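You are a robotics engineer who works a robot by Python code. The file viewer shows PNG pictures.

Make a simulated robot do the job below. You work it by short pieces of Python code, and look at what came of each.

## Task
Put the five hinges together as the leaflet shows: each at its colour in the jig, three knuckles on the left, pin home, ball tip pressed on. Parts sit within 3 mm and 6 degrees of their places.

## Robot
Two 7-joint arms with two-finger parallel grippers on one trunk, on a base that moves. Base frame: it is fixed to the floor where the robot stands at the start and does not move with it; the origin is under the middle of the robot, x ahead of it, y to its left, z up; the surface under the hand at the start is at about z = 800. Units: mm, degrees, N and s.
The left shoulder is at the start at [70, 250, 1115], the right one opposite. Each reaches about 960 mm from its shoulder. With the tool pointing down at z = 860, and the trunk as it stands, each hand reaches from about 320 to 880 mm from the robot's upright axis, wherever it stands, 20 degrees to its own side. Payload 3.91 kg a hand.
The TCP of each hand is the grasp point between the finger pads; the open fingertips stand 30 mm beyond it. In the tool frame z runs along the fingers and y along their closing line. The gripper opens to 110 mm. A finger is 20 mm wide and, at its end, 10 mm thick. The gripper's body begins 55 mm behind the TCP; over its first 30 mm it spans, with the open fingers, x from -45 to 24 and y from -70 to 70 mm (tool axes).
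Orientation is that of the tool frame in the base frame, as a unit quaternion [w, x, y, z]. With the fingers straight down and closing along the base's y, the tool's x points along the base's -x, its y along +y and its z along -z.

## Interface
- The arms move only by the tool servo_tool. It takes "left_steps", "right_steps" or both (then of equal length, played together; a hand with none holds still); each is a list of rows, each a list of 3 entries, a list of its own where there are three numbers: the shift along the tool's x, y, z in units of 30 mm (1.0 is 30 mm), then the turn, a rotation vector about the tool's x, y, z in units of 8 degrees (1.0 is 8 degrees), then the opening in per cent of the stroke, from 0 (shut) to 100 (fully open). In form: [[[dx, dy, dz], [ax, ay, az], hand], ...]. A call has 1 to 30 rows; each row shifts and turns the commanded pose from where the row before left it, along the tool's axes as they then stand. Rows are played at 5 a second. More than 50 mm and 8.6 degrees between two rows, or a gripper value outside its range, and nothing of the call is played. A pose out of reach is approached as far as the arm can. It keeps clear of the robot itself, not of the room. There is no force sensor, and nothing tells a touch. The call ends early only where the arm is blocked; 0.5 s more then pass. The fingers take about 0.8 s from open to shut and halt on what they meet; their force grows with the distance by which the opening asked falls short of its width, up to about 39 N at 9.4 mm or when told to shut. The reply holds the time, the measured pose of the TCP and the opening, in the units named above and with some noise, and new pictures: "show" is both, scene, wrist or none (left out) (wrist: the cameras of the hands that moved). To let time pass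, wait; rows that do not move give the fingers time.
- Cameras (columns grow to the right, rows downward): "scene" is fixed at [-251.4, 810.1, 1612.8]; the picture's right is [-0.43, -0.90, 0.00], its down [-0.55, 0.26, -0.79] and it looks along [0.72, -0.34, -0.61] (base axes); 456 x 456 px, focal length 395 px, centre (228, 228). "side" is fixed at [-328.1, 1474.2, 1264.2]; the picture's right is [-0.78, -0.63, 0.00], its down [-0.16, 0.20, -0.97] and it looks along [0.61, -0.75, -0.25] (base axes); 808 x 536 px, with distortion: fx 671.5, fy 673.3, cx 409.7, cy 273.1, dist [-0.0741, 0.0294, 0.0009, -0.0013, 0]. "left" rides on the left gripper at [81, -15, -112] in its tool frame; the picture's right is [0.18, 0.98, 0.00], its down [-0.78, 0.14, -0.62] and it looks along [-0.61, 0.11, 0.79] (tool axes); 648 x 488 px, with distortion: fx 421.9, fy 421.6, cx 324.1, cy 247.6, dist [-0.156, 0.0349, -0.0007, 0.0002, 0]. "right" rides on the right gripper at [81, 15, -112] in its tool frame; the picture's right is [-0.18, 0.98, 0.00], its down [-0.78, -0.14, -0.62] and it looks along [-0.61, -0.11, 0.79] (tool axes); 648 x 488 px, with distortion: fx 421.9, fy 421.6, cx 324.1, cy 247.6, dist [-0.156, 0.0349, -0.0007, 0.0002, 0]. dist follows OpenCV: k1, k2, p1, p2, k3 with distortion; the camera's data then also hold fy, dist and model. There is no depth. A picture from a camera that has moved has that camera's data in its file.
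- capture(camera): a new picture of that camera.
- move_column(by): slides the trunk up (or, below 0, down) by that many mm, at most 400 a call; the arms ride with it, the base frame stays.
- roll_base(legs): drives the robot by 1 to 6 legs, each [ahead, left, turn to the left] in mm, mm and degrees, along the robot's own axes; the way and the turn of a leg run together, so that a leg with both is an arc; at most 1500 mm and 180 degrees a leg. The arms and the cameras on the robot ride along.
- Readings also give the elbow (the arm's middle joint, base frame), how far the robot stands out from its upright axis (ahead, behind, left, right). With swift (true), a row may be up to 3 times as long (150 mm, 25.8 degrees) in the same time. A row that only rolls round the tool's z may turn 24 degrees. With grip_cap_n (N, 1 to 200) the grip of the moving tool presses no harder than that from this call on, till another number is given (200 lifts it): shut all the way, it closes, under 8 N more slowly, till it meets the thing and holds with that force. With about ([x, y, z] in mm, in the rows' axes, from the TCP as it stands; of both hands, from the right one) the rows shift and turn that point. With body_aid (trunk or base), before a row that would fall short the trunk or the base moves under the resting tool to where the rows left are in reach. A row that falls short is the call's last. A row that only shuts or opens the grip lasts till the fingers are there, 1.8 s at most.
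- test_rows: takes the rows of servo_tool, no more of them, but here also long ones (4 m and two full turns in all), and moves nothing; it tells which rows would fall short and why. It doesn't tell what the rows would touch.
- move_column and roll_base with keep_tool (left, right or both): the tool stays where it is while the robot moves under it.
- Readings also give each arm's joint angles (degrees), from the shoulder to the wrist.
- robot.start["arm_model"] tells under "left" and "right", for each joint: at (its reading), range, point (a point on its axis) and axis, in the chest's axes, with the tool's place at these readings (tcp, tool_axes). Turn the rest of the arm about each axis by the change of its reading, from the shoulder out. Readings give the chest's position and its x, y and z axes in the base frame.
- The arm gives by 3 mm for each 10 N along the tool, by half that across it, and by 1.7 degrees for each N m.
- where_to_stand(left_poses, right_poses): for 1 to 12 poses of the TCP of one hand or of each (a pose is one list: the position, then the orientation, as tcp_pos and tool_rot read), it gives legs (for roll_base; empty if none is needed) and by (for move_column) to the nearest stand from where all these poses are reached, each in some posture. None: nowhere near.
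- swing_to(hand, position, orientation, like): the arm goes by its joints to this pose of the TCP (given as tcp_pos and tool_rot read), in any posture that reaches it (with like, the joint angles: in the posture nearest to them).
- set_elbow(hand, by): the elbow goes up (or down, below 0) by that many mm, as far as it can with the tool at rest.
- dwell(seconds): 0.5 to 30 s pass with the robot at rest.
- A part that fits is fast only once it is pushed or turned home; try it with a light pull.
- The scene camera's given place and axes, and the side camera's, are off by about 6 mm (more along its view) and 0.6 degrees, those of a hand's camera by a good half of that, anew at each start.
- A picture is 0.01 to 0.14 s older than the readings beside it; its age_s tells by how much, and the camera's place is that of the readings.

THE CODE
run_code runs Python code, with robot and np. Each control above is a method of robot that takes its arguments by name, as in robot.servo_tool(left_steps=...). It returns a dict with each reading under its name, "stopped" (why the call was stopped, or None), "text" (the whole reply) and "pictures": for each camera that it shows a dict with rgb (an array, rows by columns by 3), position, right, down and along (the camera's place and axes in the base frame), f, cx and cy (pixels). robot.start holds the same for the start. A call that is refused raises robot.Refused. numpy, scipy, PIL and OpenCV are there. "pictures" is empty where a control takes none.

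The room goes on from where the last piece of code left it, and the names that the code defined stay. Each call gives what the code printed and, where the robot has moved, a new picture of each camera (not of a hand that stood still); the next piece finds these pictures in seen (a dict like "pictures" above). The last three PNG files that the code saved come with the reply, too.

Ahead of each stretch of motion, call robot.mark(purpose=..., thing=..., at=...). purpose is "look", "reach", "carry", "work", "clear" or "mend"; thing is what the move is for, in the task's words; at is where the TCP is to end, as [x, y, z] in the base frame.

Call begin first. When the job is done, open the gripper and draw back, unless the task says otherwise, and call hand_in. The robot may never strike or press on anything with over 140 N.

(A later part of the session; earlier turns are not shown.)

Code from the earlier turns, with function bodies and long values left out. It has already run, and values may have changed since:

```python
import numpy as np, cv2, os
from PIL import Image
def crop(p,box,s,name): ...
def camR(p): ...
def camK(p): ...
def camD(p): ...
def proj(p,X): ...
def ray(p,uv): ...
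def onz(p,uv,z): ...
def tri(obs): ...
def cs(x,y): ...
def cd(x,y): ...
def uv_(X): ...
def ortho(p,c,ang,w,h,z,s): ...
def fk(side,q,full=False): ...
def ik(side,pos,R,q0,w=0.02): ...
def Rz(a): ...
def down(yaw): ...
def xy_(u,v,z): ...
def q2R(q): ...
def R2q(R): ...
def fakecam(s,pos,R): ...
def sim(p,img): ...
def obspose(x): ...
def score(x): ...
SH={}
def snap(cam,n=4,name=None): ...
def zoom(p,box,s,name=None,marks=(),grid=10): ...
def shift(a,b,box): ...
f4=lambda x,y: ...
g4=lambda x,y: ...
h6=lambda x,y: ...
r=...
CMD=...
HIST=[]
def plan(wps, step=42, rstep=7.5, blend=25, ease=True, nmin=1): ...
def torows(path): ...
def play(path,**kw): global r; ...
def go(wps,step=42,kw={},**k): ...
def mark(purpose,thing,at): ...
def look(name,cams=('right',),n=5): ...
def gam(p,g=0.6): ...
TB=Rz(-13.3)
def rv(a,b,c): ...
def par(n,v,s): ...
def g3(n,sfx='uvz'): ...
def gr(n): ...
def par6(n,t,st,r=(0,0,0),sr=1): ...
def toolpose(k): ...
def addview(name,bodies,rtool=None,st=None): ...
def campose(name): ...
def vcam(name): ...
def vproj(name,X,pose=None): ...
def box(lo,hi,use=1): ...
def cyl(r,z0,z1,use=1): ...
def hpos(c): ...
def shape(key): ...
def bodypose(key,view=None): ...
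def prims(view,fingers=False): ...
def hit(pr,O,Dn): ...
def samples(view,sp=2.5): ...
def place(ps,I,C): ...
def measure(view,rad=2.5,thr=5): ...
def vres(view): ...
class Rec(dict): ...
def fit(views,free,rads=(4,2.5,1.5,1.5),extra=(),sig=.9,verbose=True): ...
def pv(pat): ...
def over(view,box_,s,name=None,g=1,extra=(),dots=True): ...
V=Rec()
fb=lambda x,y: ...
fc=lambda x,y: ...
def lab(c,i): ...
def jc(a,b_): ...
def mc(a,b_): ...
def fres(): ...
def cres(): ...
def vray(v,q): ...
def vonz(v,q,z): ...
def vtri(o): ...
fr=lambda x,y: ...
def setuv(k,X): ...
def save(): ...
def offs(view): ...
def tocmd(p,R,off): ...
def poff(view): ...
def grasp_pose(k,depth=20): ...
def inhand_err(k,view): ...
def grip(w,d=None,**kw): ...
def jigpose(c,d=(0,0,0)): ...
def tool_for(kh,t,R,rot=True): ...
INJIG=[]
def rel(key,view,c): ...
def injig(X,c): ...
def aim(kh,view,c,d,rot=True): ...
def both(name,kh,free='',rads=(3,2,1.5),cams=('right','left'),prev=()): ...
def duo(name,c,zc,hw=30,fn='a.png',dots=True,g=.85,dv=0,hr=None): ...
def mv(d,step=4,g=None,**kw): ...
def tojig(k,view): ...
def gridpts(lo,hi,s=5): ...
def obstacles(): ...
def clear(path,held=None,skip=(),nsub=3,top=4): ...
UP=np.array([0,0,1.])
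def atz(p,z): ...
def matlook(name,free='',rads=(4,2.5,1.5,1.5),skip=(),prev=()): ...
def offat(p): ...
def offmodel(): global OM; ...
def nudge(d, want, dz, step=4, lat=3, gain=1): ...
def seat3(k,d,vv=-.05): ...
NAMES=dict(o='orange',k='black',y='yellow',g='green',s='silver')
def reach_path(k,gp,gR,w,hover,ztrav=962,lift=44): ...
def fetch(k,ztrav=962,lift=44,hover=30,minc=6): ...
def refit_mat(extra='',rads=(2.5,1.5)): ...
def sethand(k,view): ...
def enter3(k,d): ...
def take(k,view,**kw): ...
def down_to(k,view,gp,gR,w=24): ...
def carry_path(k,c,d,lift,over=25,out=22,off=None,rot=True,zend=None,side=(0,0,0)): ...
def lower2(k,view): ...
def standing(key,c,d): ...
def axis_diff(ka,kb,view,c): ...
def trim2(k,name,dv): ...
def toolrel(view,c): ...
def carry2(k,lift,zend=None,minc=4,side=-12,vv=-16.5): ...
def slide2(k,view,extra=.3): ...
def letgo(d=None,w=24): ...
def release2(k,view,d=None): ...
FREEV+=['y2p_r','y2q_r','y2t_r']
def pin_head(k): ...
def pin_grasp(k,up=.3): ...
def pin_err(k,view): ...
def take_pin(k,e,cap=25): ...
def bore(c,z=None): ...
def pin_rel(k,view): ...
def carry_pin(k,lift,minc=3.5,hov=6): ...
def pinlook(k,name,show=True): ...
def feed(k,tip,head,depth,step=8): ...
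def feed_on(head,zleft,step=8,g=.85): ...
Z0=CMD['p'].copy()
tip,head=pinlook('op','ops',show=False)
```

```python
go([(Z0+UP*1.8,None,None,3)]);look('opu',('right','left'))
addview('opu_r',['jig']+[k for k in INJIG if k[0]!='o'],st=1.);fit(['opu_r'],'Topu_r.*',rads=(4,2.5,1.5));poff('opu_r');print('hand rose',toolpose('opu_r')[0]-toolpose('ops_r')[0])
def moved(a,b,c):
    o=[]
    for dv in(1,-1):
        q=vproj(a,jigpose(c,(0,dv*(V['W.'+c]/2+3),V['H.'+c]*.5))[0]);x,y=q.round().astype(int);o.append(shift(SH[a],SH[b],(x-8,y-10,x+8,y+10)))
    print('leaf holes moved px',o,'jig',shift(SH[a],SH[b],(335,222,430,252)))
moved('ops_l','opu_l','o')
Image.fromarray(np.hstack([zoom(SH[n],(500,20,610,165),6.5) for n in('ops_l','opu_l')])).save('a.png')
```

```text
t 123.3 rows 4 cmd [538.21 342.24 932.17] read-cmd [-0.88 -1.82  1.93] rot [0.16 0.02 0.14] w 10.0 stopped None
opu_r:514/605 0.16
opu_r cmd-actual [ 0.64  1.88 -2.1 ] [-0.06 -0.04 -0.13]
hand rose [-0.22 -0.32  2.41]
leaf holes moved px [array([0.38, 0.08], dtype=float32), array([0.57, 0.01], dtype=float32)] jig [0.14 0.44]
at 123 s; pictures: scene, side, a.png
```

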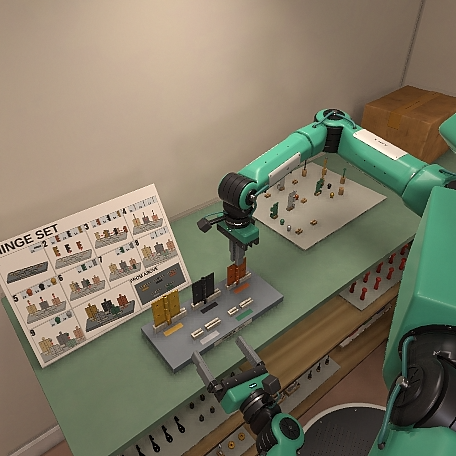

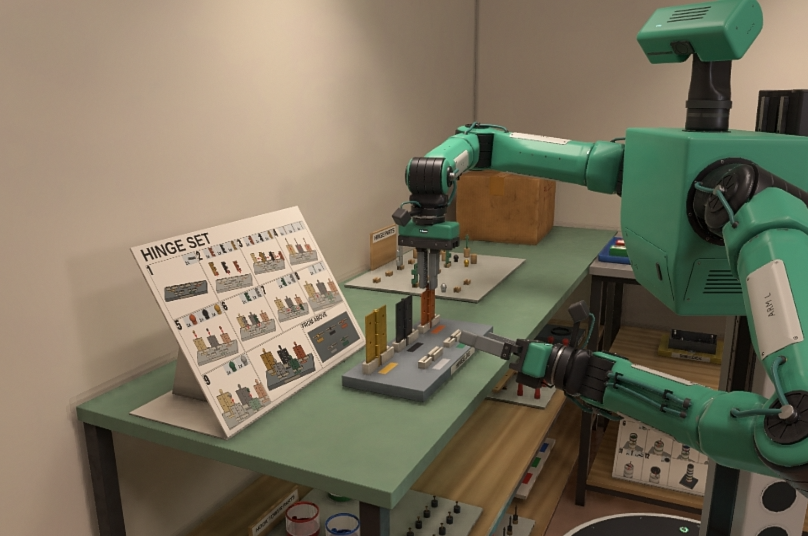

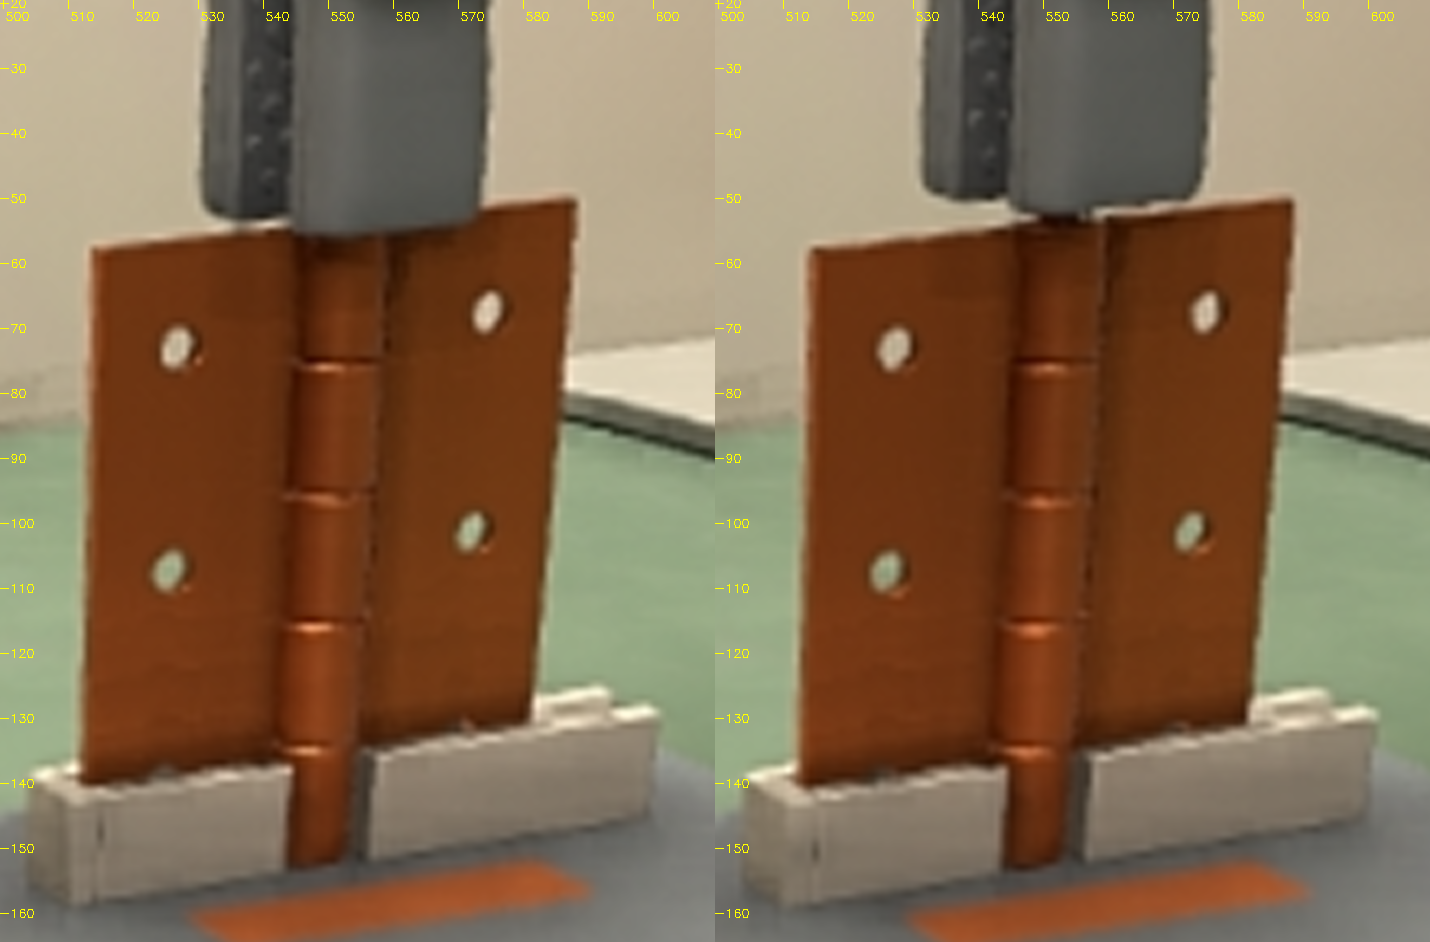

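```python
go([(Z0-UP*1,None,None,3),(Z0-UP*9.5,None,None,2.5)]);look('opv',('right','left'))
def handonly(name,c,ref=None):
    addview(name+'_r',['jig']+[k for k in INJIG if k[0]!=c],st=1.);fit([name+'_r'],'T%s_r.*'%name,rads=(4,2.5,1.5));poff(name+'_r')
    if ref: print('hand moved',toolpose(name+'_r')[0]-toolpose(ref)[0])
handonly('opv','o','ops_r')
go([(Z0+UP*1.5,None,None,3.5)]);look('opw',('right','left'));handonly('opw','o','ops_r');moved('ops_l','opw_l','o')
Image.fromarray(np.vstack([np.hstack([zoom(SH[n],(520,30,590,80),7) for n in('ops_l','opv_l','opw_l')]),np.hstack([zoom(gam(SH[n],.7),(288,160,358,220),7) for n in('ops_r','opv_r','opw_r')])])).save('a.png')
```

```text
t 124.9 rows 6 cmd [538.21 342.24 920.87] read-cmd [-0.65 -1.26 11.13] rot [ 0.14 -0.14  0.3 ] w 10.0 stopped None
opv_r:532/620 0.16
opv_r cmd-actual [  0.42   1.24 -10.77] [-0.09  0.1  -0.18]
hand moved [-0.    0.33 -0.22]
t 126.2 rows 5 cmd [538.21 342.24 931.87] read-cmd [-1.46 -2.1   2.23] rot [0.16 0.02 0.3 ] w 10.0 stopped None
opw_r:517/606 0.17
opw_r cmd-actual [ 0.3   2.1  -1.89] [-0.13 -0.03 -0.17]
hand moved [ 0.12 -0.53  1.9 ]
leaf holes moved px [array([0.8 , 0.19], dtype=float32), array([ 0.84, -0.02], dtype=float32)] jig [0.26 0.44]
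at 126 s; pictures: scene, side, a.png
```

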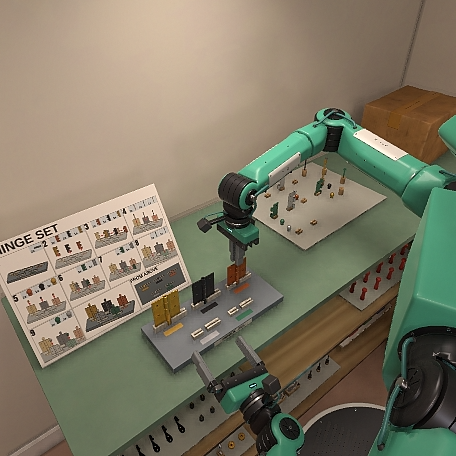

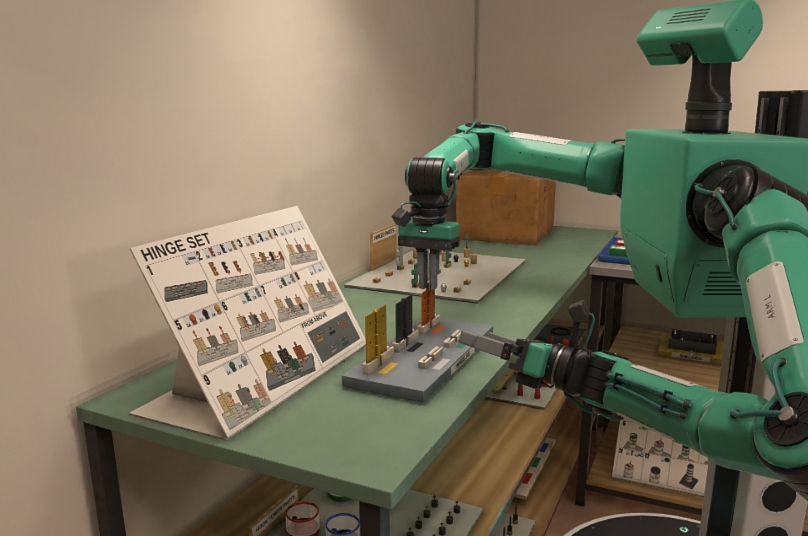

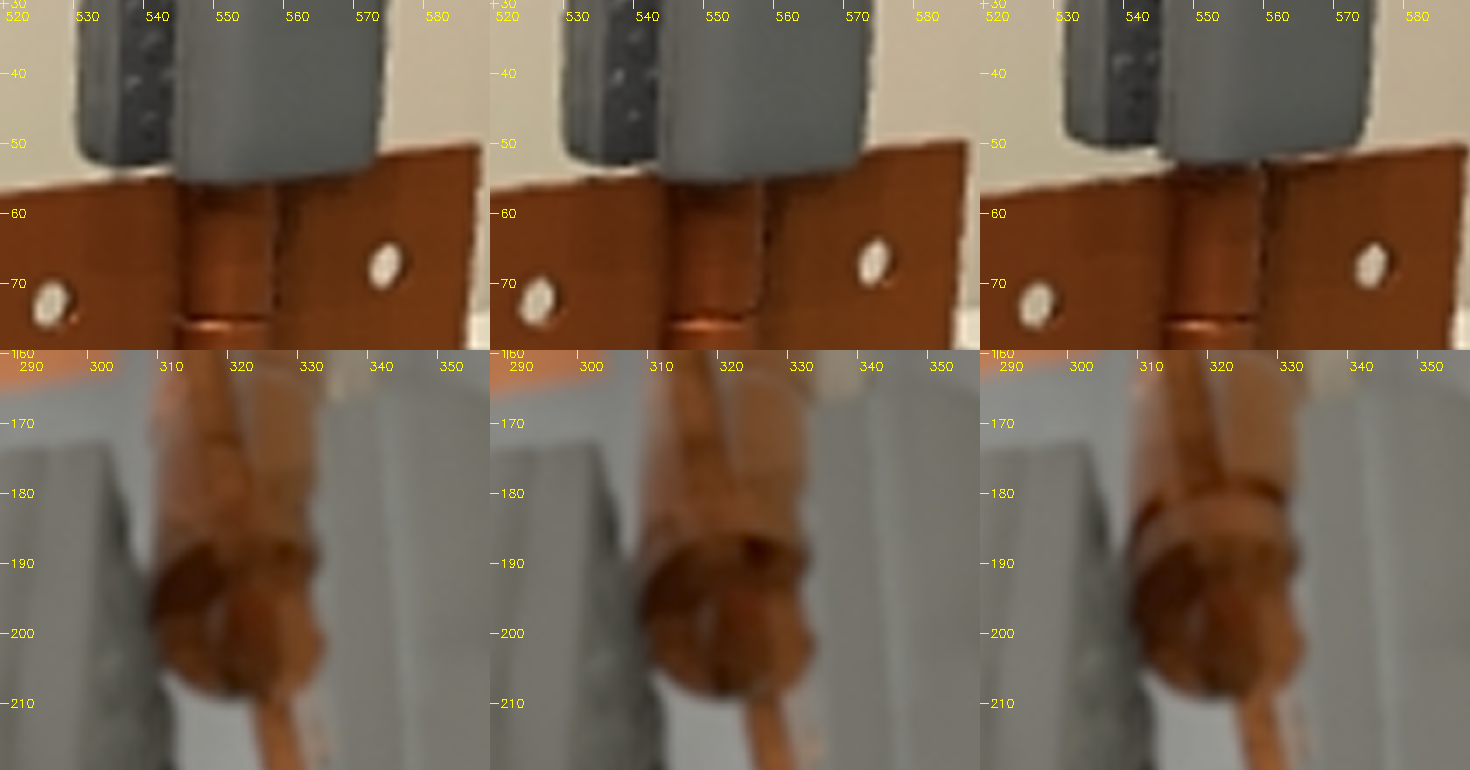

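```python
go([(Z0-UP*1.2+TB.T@[0,.3,0],None,None,2.5)])
def release_pin(k):
    c=k[0];mark('clear',NAMES[c]+' pin',CMD['p']);grip(24)
    par6(k+'j',bore(c),(.5,.5,1),r=(0,0,0),sr=(.4,.4,.01));INJIG.append(k+'j')
    both(k+'t',None,free='%sj.* %s3j.* %s2j.*'%(k,c,c),rads=(2.5,2,1.5));print('head from the bore top',gr('jig').T@(g3(k+'j')-bore(c)));rel(c+'3j',None,c);rel(c+'2j',None,c)
    duo(k+'t',c,V['H.'+c]+2,20)
release_pin('op')
```

```text
t 126.9 rows 3 cmd [538.21 342.54 929.17] read-cmd [-0.97 -0.76  2.83] rot [0.16 0.02 0.3 ] w 10.0 stopped None
t 127.5 rows 1 cmd [538.21 342.54 929.17] read-cmd [ 0.4  -1.91  2.43] rot [-0.    0.04  0.3 ] w 24.0 stopped None
opt_r:770/862 0.19 opt_l:1458/1550 0.16
opt_r cmd-actual [-0.23  1.99 -1.94] [ 0.01 -0.04 -0.2 ]
head from the bore top [-0.16  0.08  0.08]
o3j from its place [ 0.06 -0.8   0.32] tilt/turn [ 0.02 -0.02 -0.01]
o2j from its place [-0.23 -0.55  0.32] tilt/turn [ 0.01 -0.24 -0.11]
at 128 s; pictures: scene, right, side, a.png
```

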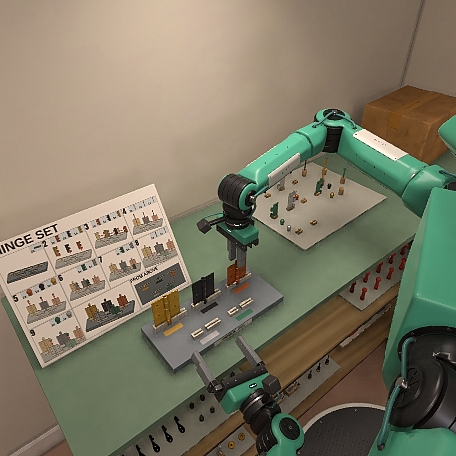

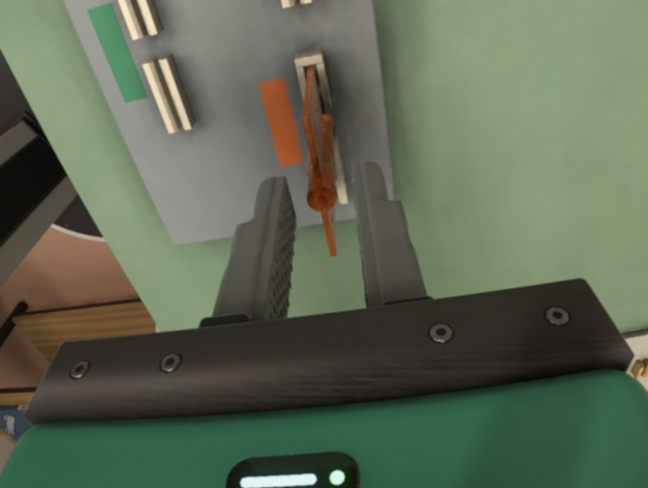

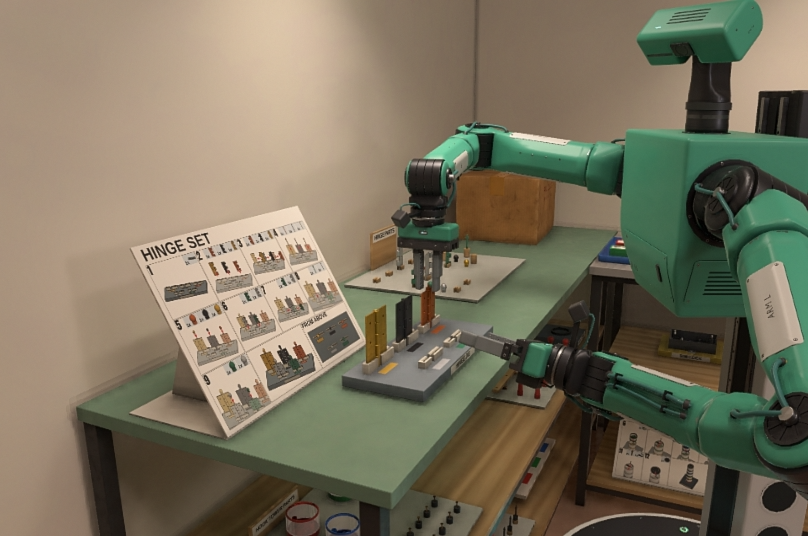

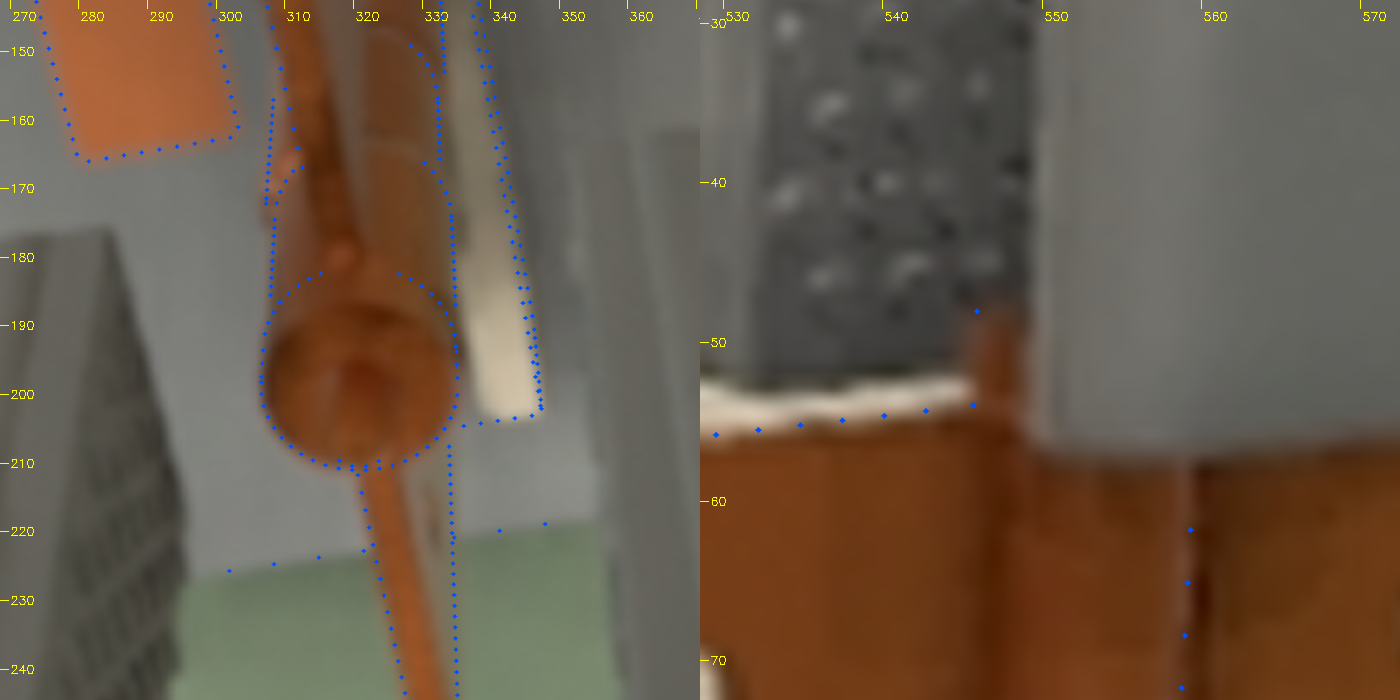

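```python
FREEV+=['opg_r','opp_r','opq_r','opr_r','opt_r'];print(offmodel())
def fetch_pin(k,ztrav=962,lift=30,test=False):
    gp,gR=pin_grasp(k);path,cp=reach_path(k,gp,gR,24,26,ztrav=ztrav,lift=lift)
    if clear(path)<5.5: return None
    if test:
        t=robot.test_rows(right_steps=torows(path))['text'];print(t)
        if 'every row is in reach' not in t: return None
    mark('reach',NAMES[k[0]]+' pin',cp);play(path);v=matlook(k+'h',free=k+'.u '+k+'.v');pv(k+'.*')
    gp,gR=pin_grasp(k);path=down_to(k,v,gp,gR)
    if clear(path)<4: return None
    play(path);v=matlook(k+'g',free=k+'.*',prev=[v]);FREEV.append(v);return pin_err(k,v)
for c in 'kygs': par(c+'p.ru',0,.2);par(c+'p.rv',0,.2)
e=fetch_pin('kp',ztrav=970,test=True)
```

```text
(array([ 0.03,  0.81, -1.54, -0.18,  0.05, -0.12]), array([-0.09, -0.1 , -0.12]), array([0.52, 0.54, 0.64]))
clearance [('finger', 'opj', 6.3), ('finger', 'o3j', 7.4), ('finger', 'o2j', 10.8), ('finger', 'kp', 20.6)]
every row is in reach
t 132.7 rows 20 cmd [ 841.22 -261.9   952.05] read-cmd [ 0.21 -1.23 -0.25] rot [0.09 0.1  0.15] w 24.0 stopped None
kph_r:709/724 0.15
kph_r cmd-actual [-0.33  0.83 -0.01] [-0.08 -0.07 -0.15]
kp.u 842.03(0.08)  kp.ru 0.00(0.95)  kp.v -262.16(0.13)  kp.rv 0.00(0.71)  kp.z 0.00(0.15)  kp.rz 1.60(0.01)
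clearance [('finger', 'kp', 5.7), ('finger', 'sign', 20.0), ('finger', 'mat', 36.3), ('finger', 'yp', 54.5)]
t 133.8 rows 3 cmd [ 841.42 -261.58  926.2 ] read-cmd [-0.24 -0.46  1.1 ] rot [0.09 0.09 0.16] w 24.0 stopped None
kpg_r:746/766 0.13 kph_r:710/724 0.15
kpg_r cmd-actual [-0.42  1.21 -0.99] [-0.06 -0.05 -0.19]
tool - wanted [-0.21 -0.6   0.86] [-0.02 -0.04  0.06]
at 134 s; pictures: scene, right, side
```

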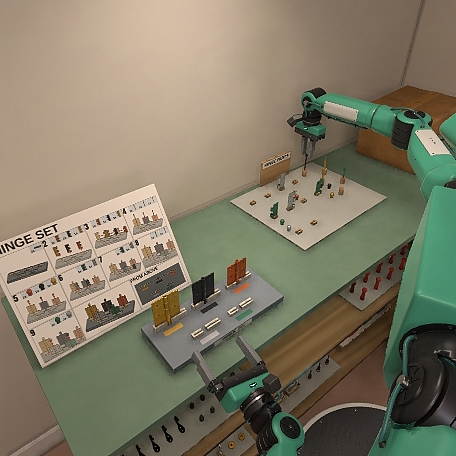

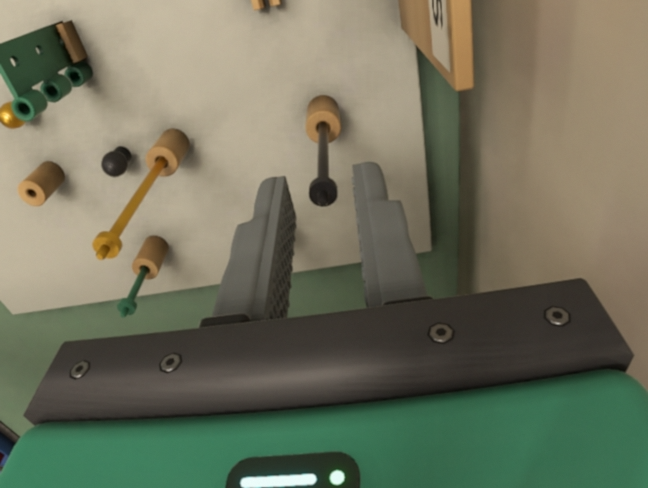

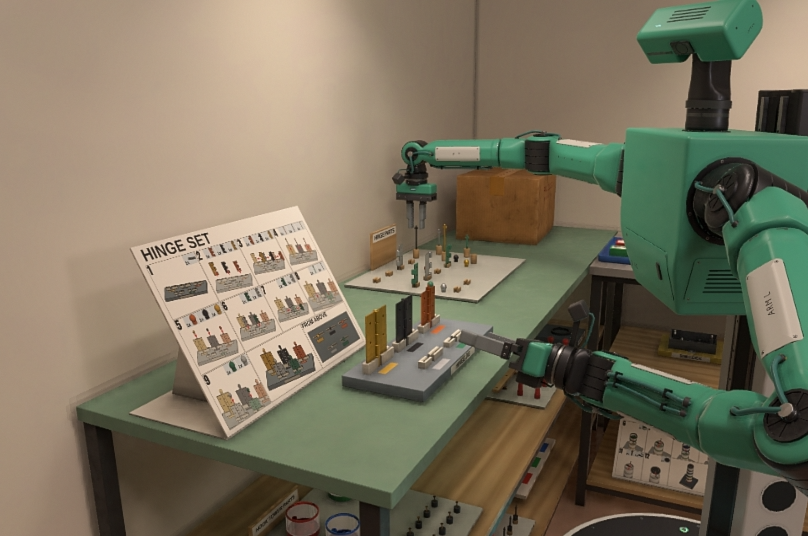

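```python
v=take_pin('kp',e)
if 9<r['right_gripper_width']<11.5: carry_pin('kp',92)
```

```text
t 135.0 rows 2 cmd [ 841.59 -261.22  925.24] read-cmd [ 0.77 -1.92  2.36] rot [0.27 0.23 0.16] w 10.1 stopped None
kpc_r:570/582 0.13
kpc_r cmd-actual [-0.15  1.01 -0.96] [-0.19 -0.26 -0.16]
head in hand [  0.4   -0.01 -30.16]
kpc_r:631/643 0.13
kph.u 0.06(0.12)  kph.ru 0.17(1.32)  kph.v -0.58(0.20)  kph.rv -0.13(0.35)  kph.z -29.89(0.31)  kph.rz 0.00(0.01)
27
clearance [('held', 'k3j', 8.5), ('held', 'k2j', 9.7), ('finger', 'sign', 30.7), ('held', 'o3j', 44.0), ('held', 'sign', 44.1)]
t 141.4 rows 27 cmd [ 537.59  452.07 1032.98] read-cmd [ 0.77 -2.05  1.32] rot [0.16 0.02 0.15] w 10.1 stopped None
kpp_r:782/874 0.15 kpp_l:1491/1623 0.17
kpp_r cmd-actual [-0.7   2.17 -1.96] [-0.14 -0.09 -0.16]
kph.u 0.08(0.10)  kph.ru 0.23(0.23)  kph.v -0.54(0.20)  kph.rv -0.20(0.13)  kph.z -29.92(0.30)  kph.rz -0.00(0.01)
kp tip [ 1.49 -0.31  5.64] head [ 1.16 -0.74 93.6 ] lean(u,v) deg [-0.21 -0.28]
at 141 s; pictures: scene, right, side, a.png
```

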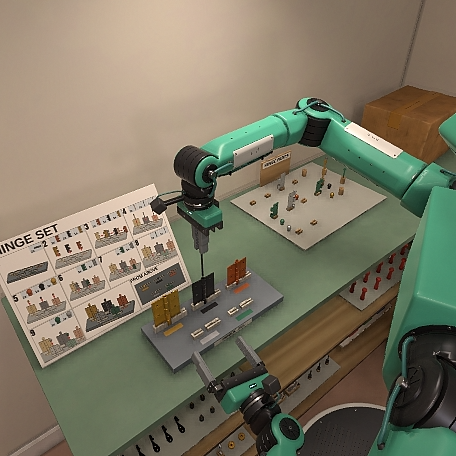

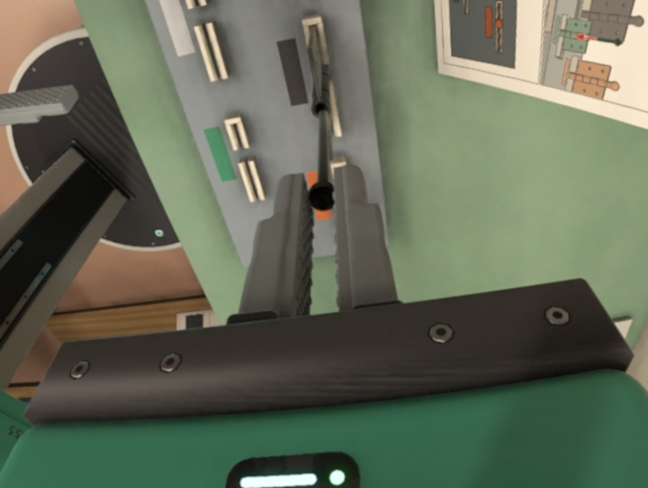

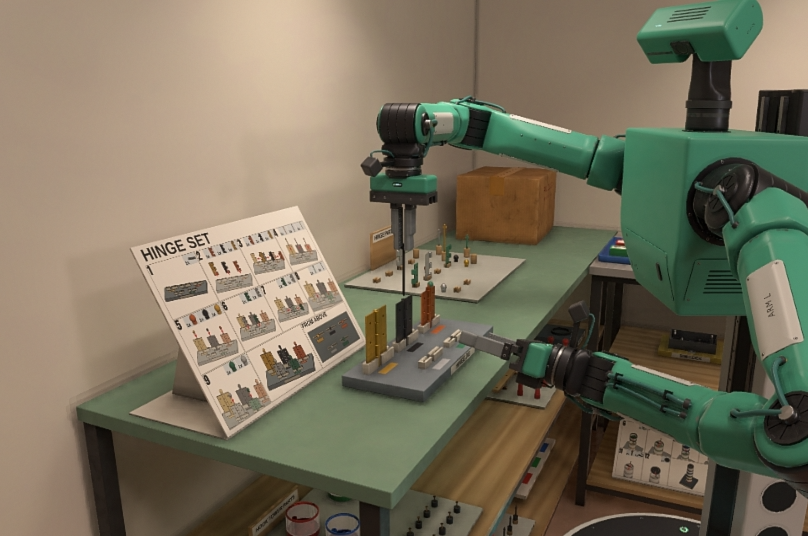

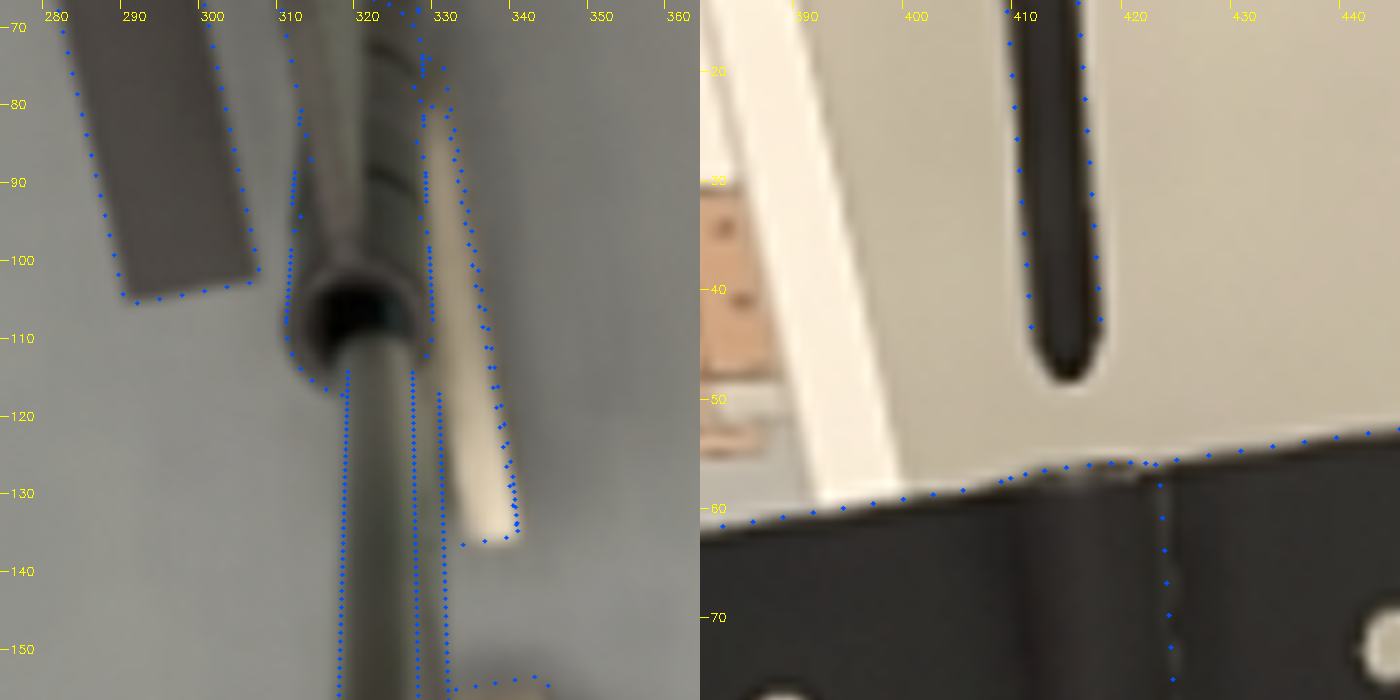

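```python
def insert_pin(k,gain=.75):
    c=k[0];tip,head=pin_rel(k,k+'p_r');g=np.array([gain,gain,1]);mark('work',NAMES[c]+' pin',CMD['p']-UP*head[2])
    o0=offs(k+'p_r')[0];dep=V['H.'+c]*.5
    feed(k,tip*g,head*g,dep);tip,head=pinlook(k,k+'q',show=False);o1=offs(k+'q_r')[0]
    if abs(tip[2]+dep)>1.6 or np.abs(head[:2]).max()>2.5: duo(k+'q',c,V['H.'+c]+8,26);return
    feed_on(head,-2.5,step=9);tip,head=pinlook(k,k+'r',show=False)
    if head[2]>.9: duo(k+'r',c,V['H.'+c]+2,20);return
    release_pin(k);FREEV.extend([k+'q_r',k+'t_r']);return True
ok=insert_pin('kp')
```

```text
kp tip [ 1.49 -0.31  5.64] head [ 1.16 -0.74 93.6 ] lean(u,v) deg [-0.21 -0.28]
t 143.6 rows 9 cmd [536.59 452.43 982.36] read-cmd [-0.84 -2.2   3.94] rot [0.16 0.02 0.15] w 10.1 stopped None
kpq_r:833/897 0.18 kpq_l:1489/1632 0.18
kpq_r cmd-actual [-0.2   1.42 -4.09] [-0.08 -0.07 -0.14]
kph.u 0.05(0.12)  kph.ru 0.10(0.40)  kph.v -0.54(0.17)  kph.rv -0.39(0.30)  kph.z -29.91(0.28)  kph.rz -0.00(0.01)
kp tip [  0.51   0.42 -42.85] head [-0.12  0.28 45.11] lean(u,v) deg [-0.41 -0.09]
at 144 s; pictures: scene, right, side, a.png
```

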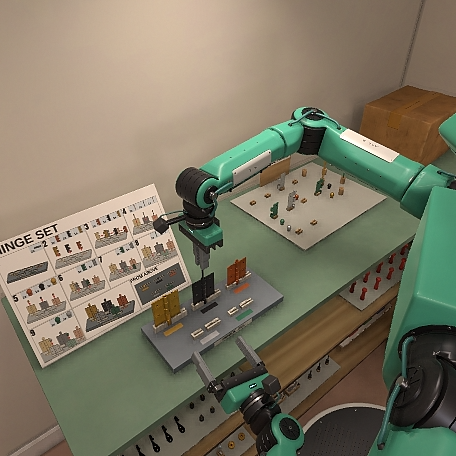

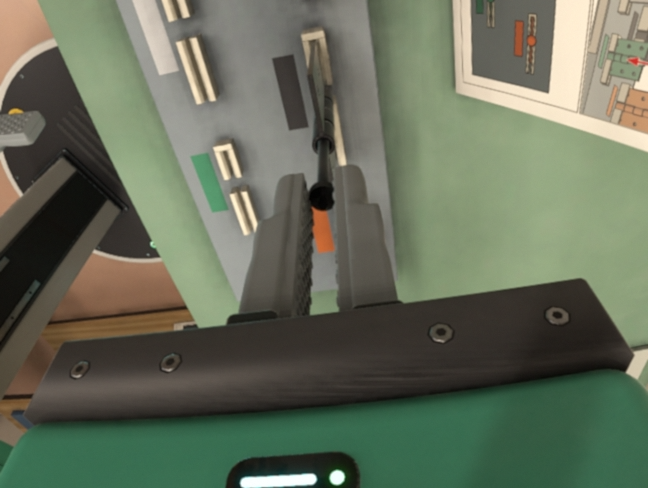

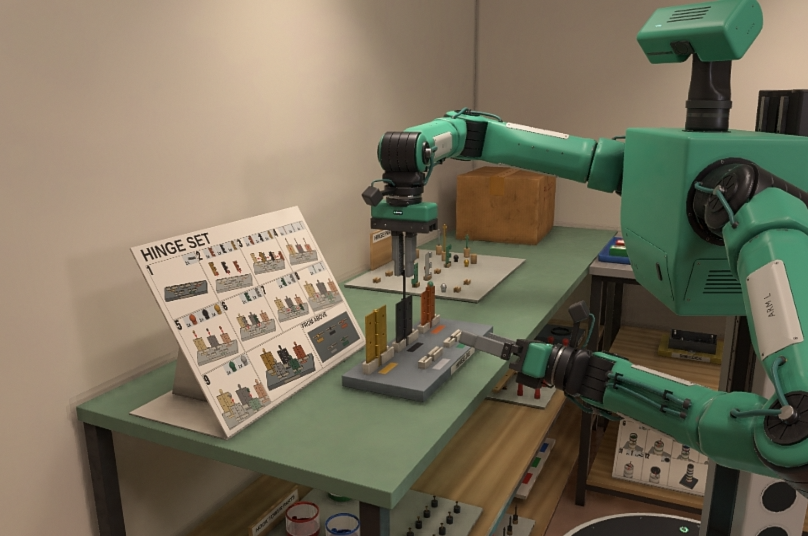

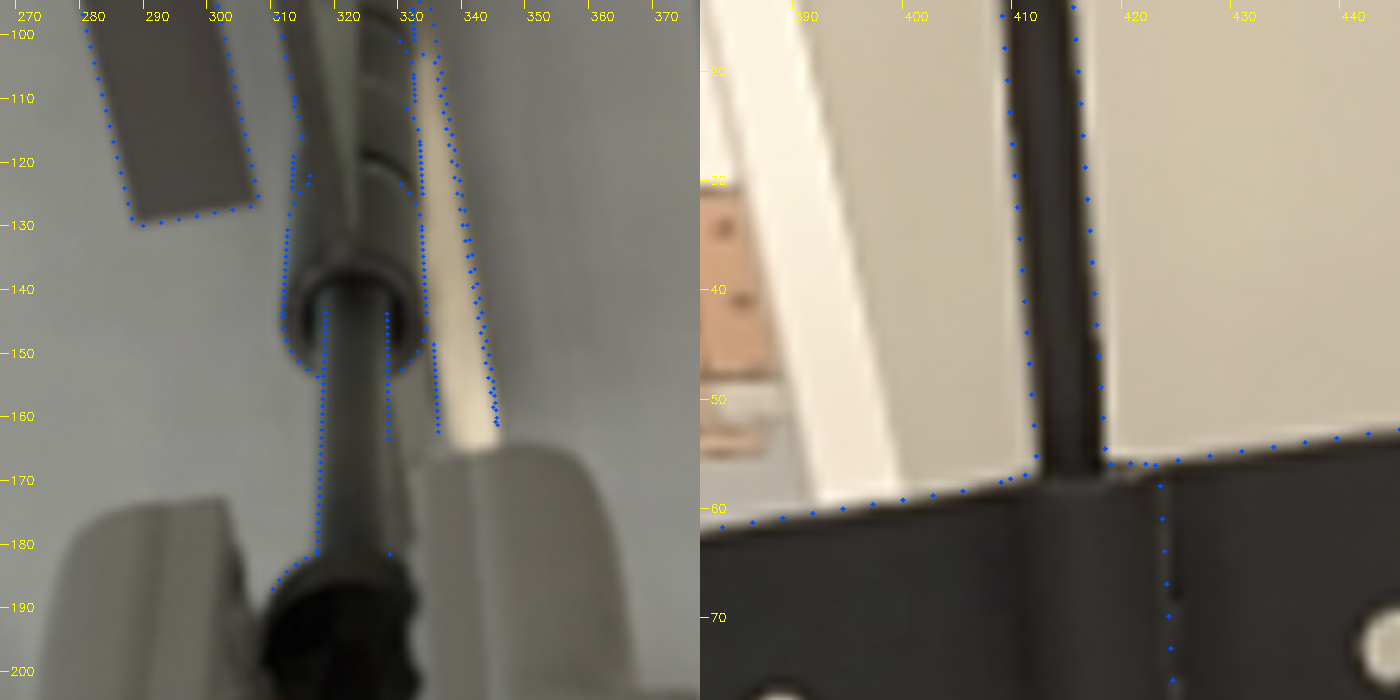

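```python
print([h['r']['chest position'] for h in HIST[-3:]])
def finish_pin(k,over=1.5):
    c=k[0];tip,head=pin_rel(k,k+'q_r')
    feed_on(head,-over,step=9);tip,head=pinlook(k,k+'r',show=False)
    if head[2]>.9: duo(k+'r',c,V['H.'+c]+2,20);return
    release_pin(k);FREEV.extend([k+'t_r']);return True
ok=finish_pin('kp')
```

```text
[[-33.4, 202.3, 1114.7], [-33.9, 204.9, 1114.5], [-34.0, 205.0, 1114.5]]
kp tip [  0.51   0.42 -42.85] head [-0.12  0.28 45.11] lean(u,v) deg [-0.41 -0.09]
t 145.1 rows 7 cmd [536.7  452.19 935.76] read-cmd [-0.95 -2.38  6.04] rot [0.16 0.02 0.15] w 10.1 stopped None
kpr_r:854/941 0.16 kpr_l:1429/1577 0.18
kpr_r cmd-actual [ 0.    1.27 -6.34] [-0.14 -0.02 -0.15]
kph.u 0.04(0.16)  kph.ru 0.32(1.42)  kph.v -0.43(0.24)  kph.rv -0.16(1.48)  kph.z -29.93(0.31)  kph.rz -0.00(0.01)
kp tip [  0.08   0.79 -87.2 ] head [-0.3   0.23  0.76] lean(u,v) deg [-0.24 -0.37]
t 146.0 rows 1 cmd [536.7  452.19 935.76] read-cmd [-1.31 -0.85  1.54] rot [0.16 0.02 0.15] w 23.7 stopped None
kpt_r:1028/1148 0.16 kpt_l:1441/1576 0.18
kpt_r cmd-actual [ 0.27  1.   -2.26] [-0.12 -0.07 -0.16]
head from the bore top [-0.11  0.03 -0.05]
k3j from its place [-0.08 -0.3   0.37] tilt/turn [-0.02 -0.04  0.04]
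k2j from its place [-0.09  0.27  0.36] tilt/turn [ 0.01 -0.   -0.18]
at 146 s; pictures: scene, right, side, a.png
```

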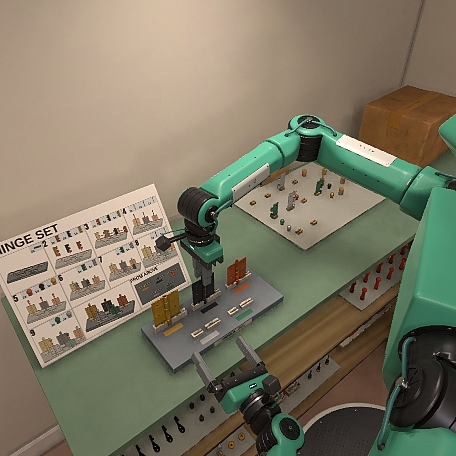

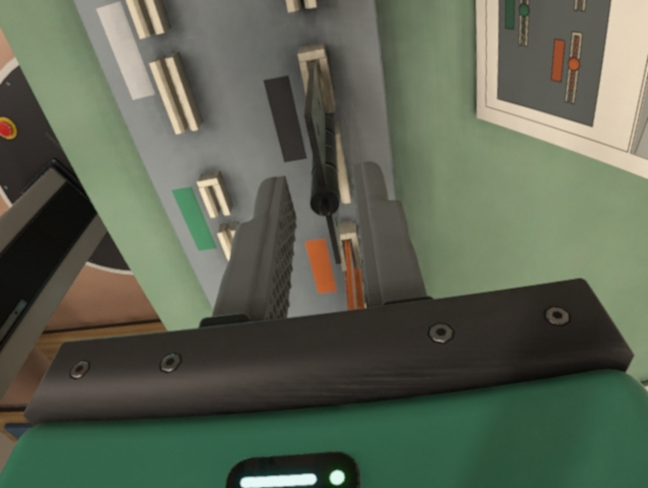

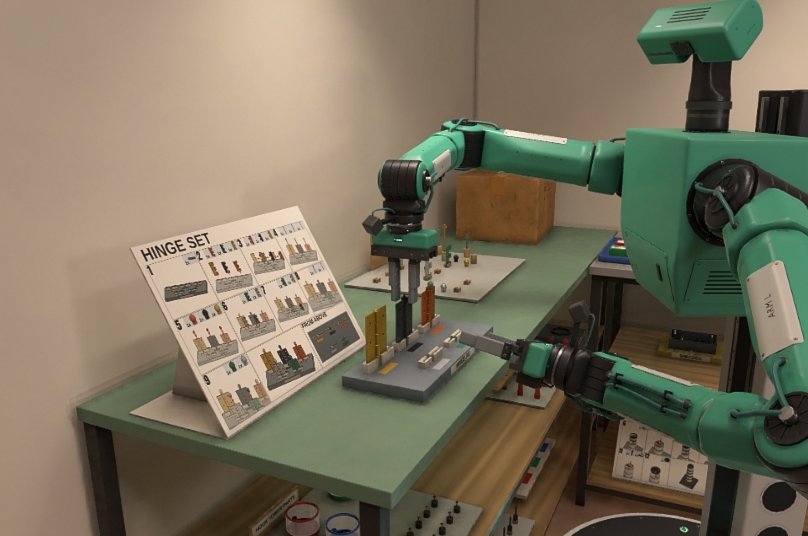

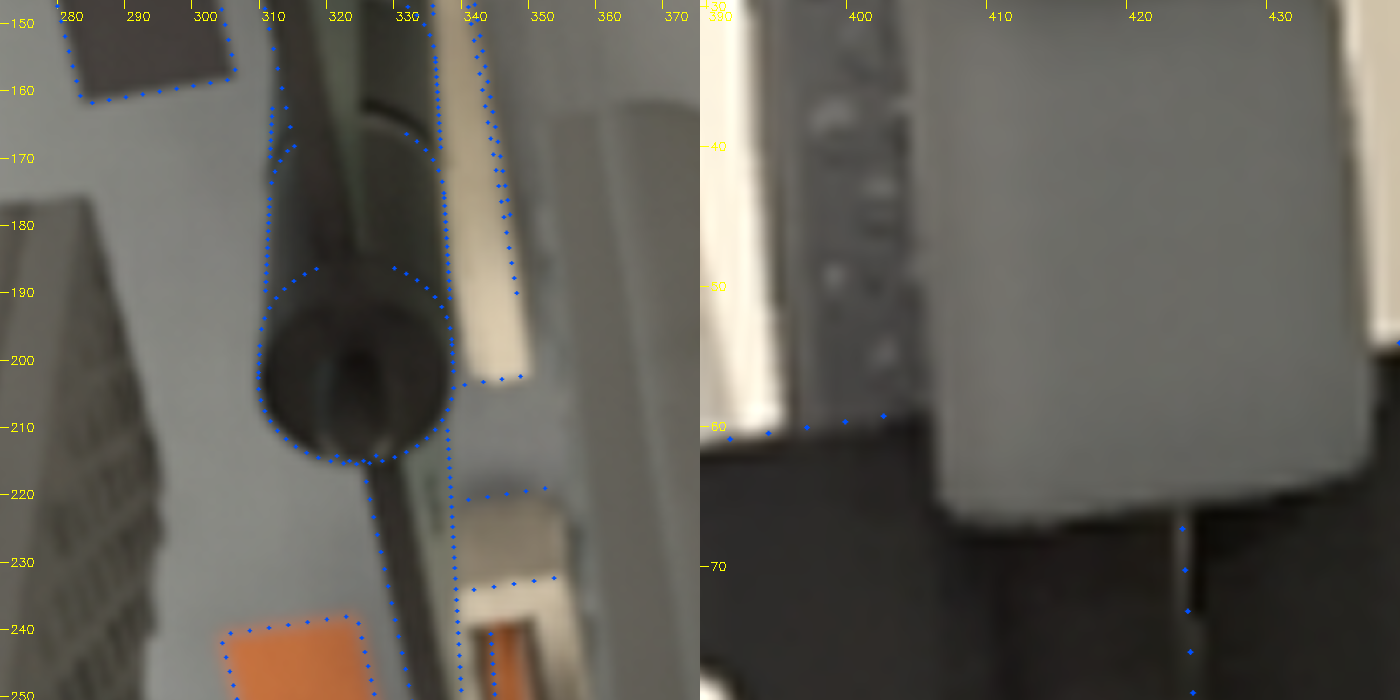

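```python
offmodel();save()
e=fetch_pin('yp',ztrav=975,lift=34)
if e is not None and np.abs(e).max()<2:
    v=take_pin('yp',e)
    if 9<r['right_gripper_width']<11.5: carry_pin('yp',92)
```

```text
clearance [('finger', 'k3j', 5.9), ('finger', 'kpj', 6.0), ('finger', 'k2j', 10.1), ('finger', 'yp', 20.6)]
t 151.6 rows 22 cmd [ 751.24 -264.23  962.12] read-cmd [ 1.77  0.01 -1.02] rot [0.16 0.01 0.15] w 23.7 stopped None
yph_r:463/488 0.12
yph_r cmd-actual [-1.39  0.53  1.23] [-0.21 -0.17 -0.2 ]
yp.u 752.00(0.09)  yp.ru 0.00(0.14)  yp.v -264.84(0.12)  yp.rv 0.00(0.12)  yp.z 0.01(0.15)  yp.rz 1.60(0.01)
clearance [('finger', 'yp', 5.3), ('finger', 'g3', 56.1), ('finger', 'sp', 65.5), ('finger', 'gp', 70.3)]
t 152.6 rows 3 cmd [ 750.9  -264.27  936.89] read-cmd [ 1.31 -1.6   0.01] rot [0.4  0.19 0.19] w 23.7 stopped None
ypg_r:500/534 0.14 yph_r:465/489 0.13
ypg_r cmd-actual [-0.89  0.92  0.73] [-0.32 -0.26 -0.19]
tool - wanted [-0.23 -0.3  -0.28] [0.17 0.12 0.03]
t 154.3 rows 1 cmd [ 750.9  -264.27  936.89] read-cmd [ 2.21 -1.3  -0.29] rot [0.22 0.05 0.19] w 9.6 stopped None
ypc_r:353/419 0.15
ypc_r cmd-actual [-0.94  0.04 -0.15] [-0.29 -0.22 -0.21]
head in hand [  0.22  -0.65 -30.9 ]
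ypc_r:420/487 0.14
yph.u 0.01(0.12)  yph.ru 0.75(1.27)  yph.v -0.61(0.21)  yph.rv -0.31(0.33)  yph.z -30.86(0.31)  yph.rz -0.00(0.01)
29
clearance [('held', 'y3j', 8.2), ('held', 'y2j', 10.2), ('held', 'kt', 25.4), ('held', 'kpj', 34.9), ('held', 'k3j', 38.4)]
t 161.1 rows 29 cmd [ 537.82  562.49 1053.52] read-cmd [-1.85 -2.16  3.28] rot [0.09 0.1  0.15] w 9.6 stopped None
ypp_r:723/758 0.22 ypp_l:1486/1648 0.17
ypp_r cmd-actual [ 0.18  1.12 -3.98] [-0.06 -0.16 -0.14]
yph.u 0.08(0.13)  yph.ru 0.41(0.22)  yph.v -0.52(0.20)  yph.rv -0.32(0.15)  yph.z -30.95(0.30)  yph.rz -0.00(0.01)
yp tip [1.23 0.91 7.23] head [  0.8    0.27 105.25] lean(u,v) deg [-0.25 -0.38]
at 161 s; pictures: scene, right, side, a.png
```

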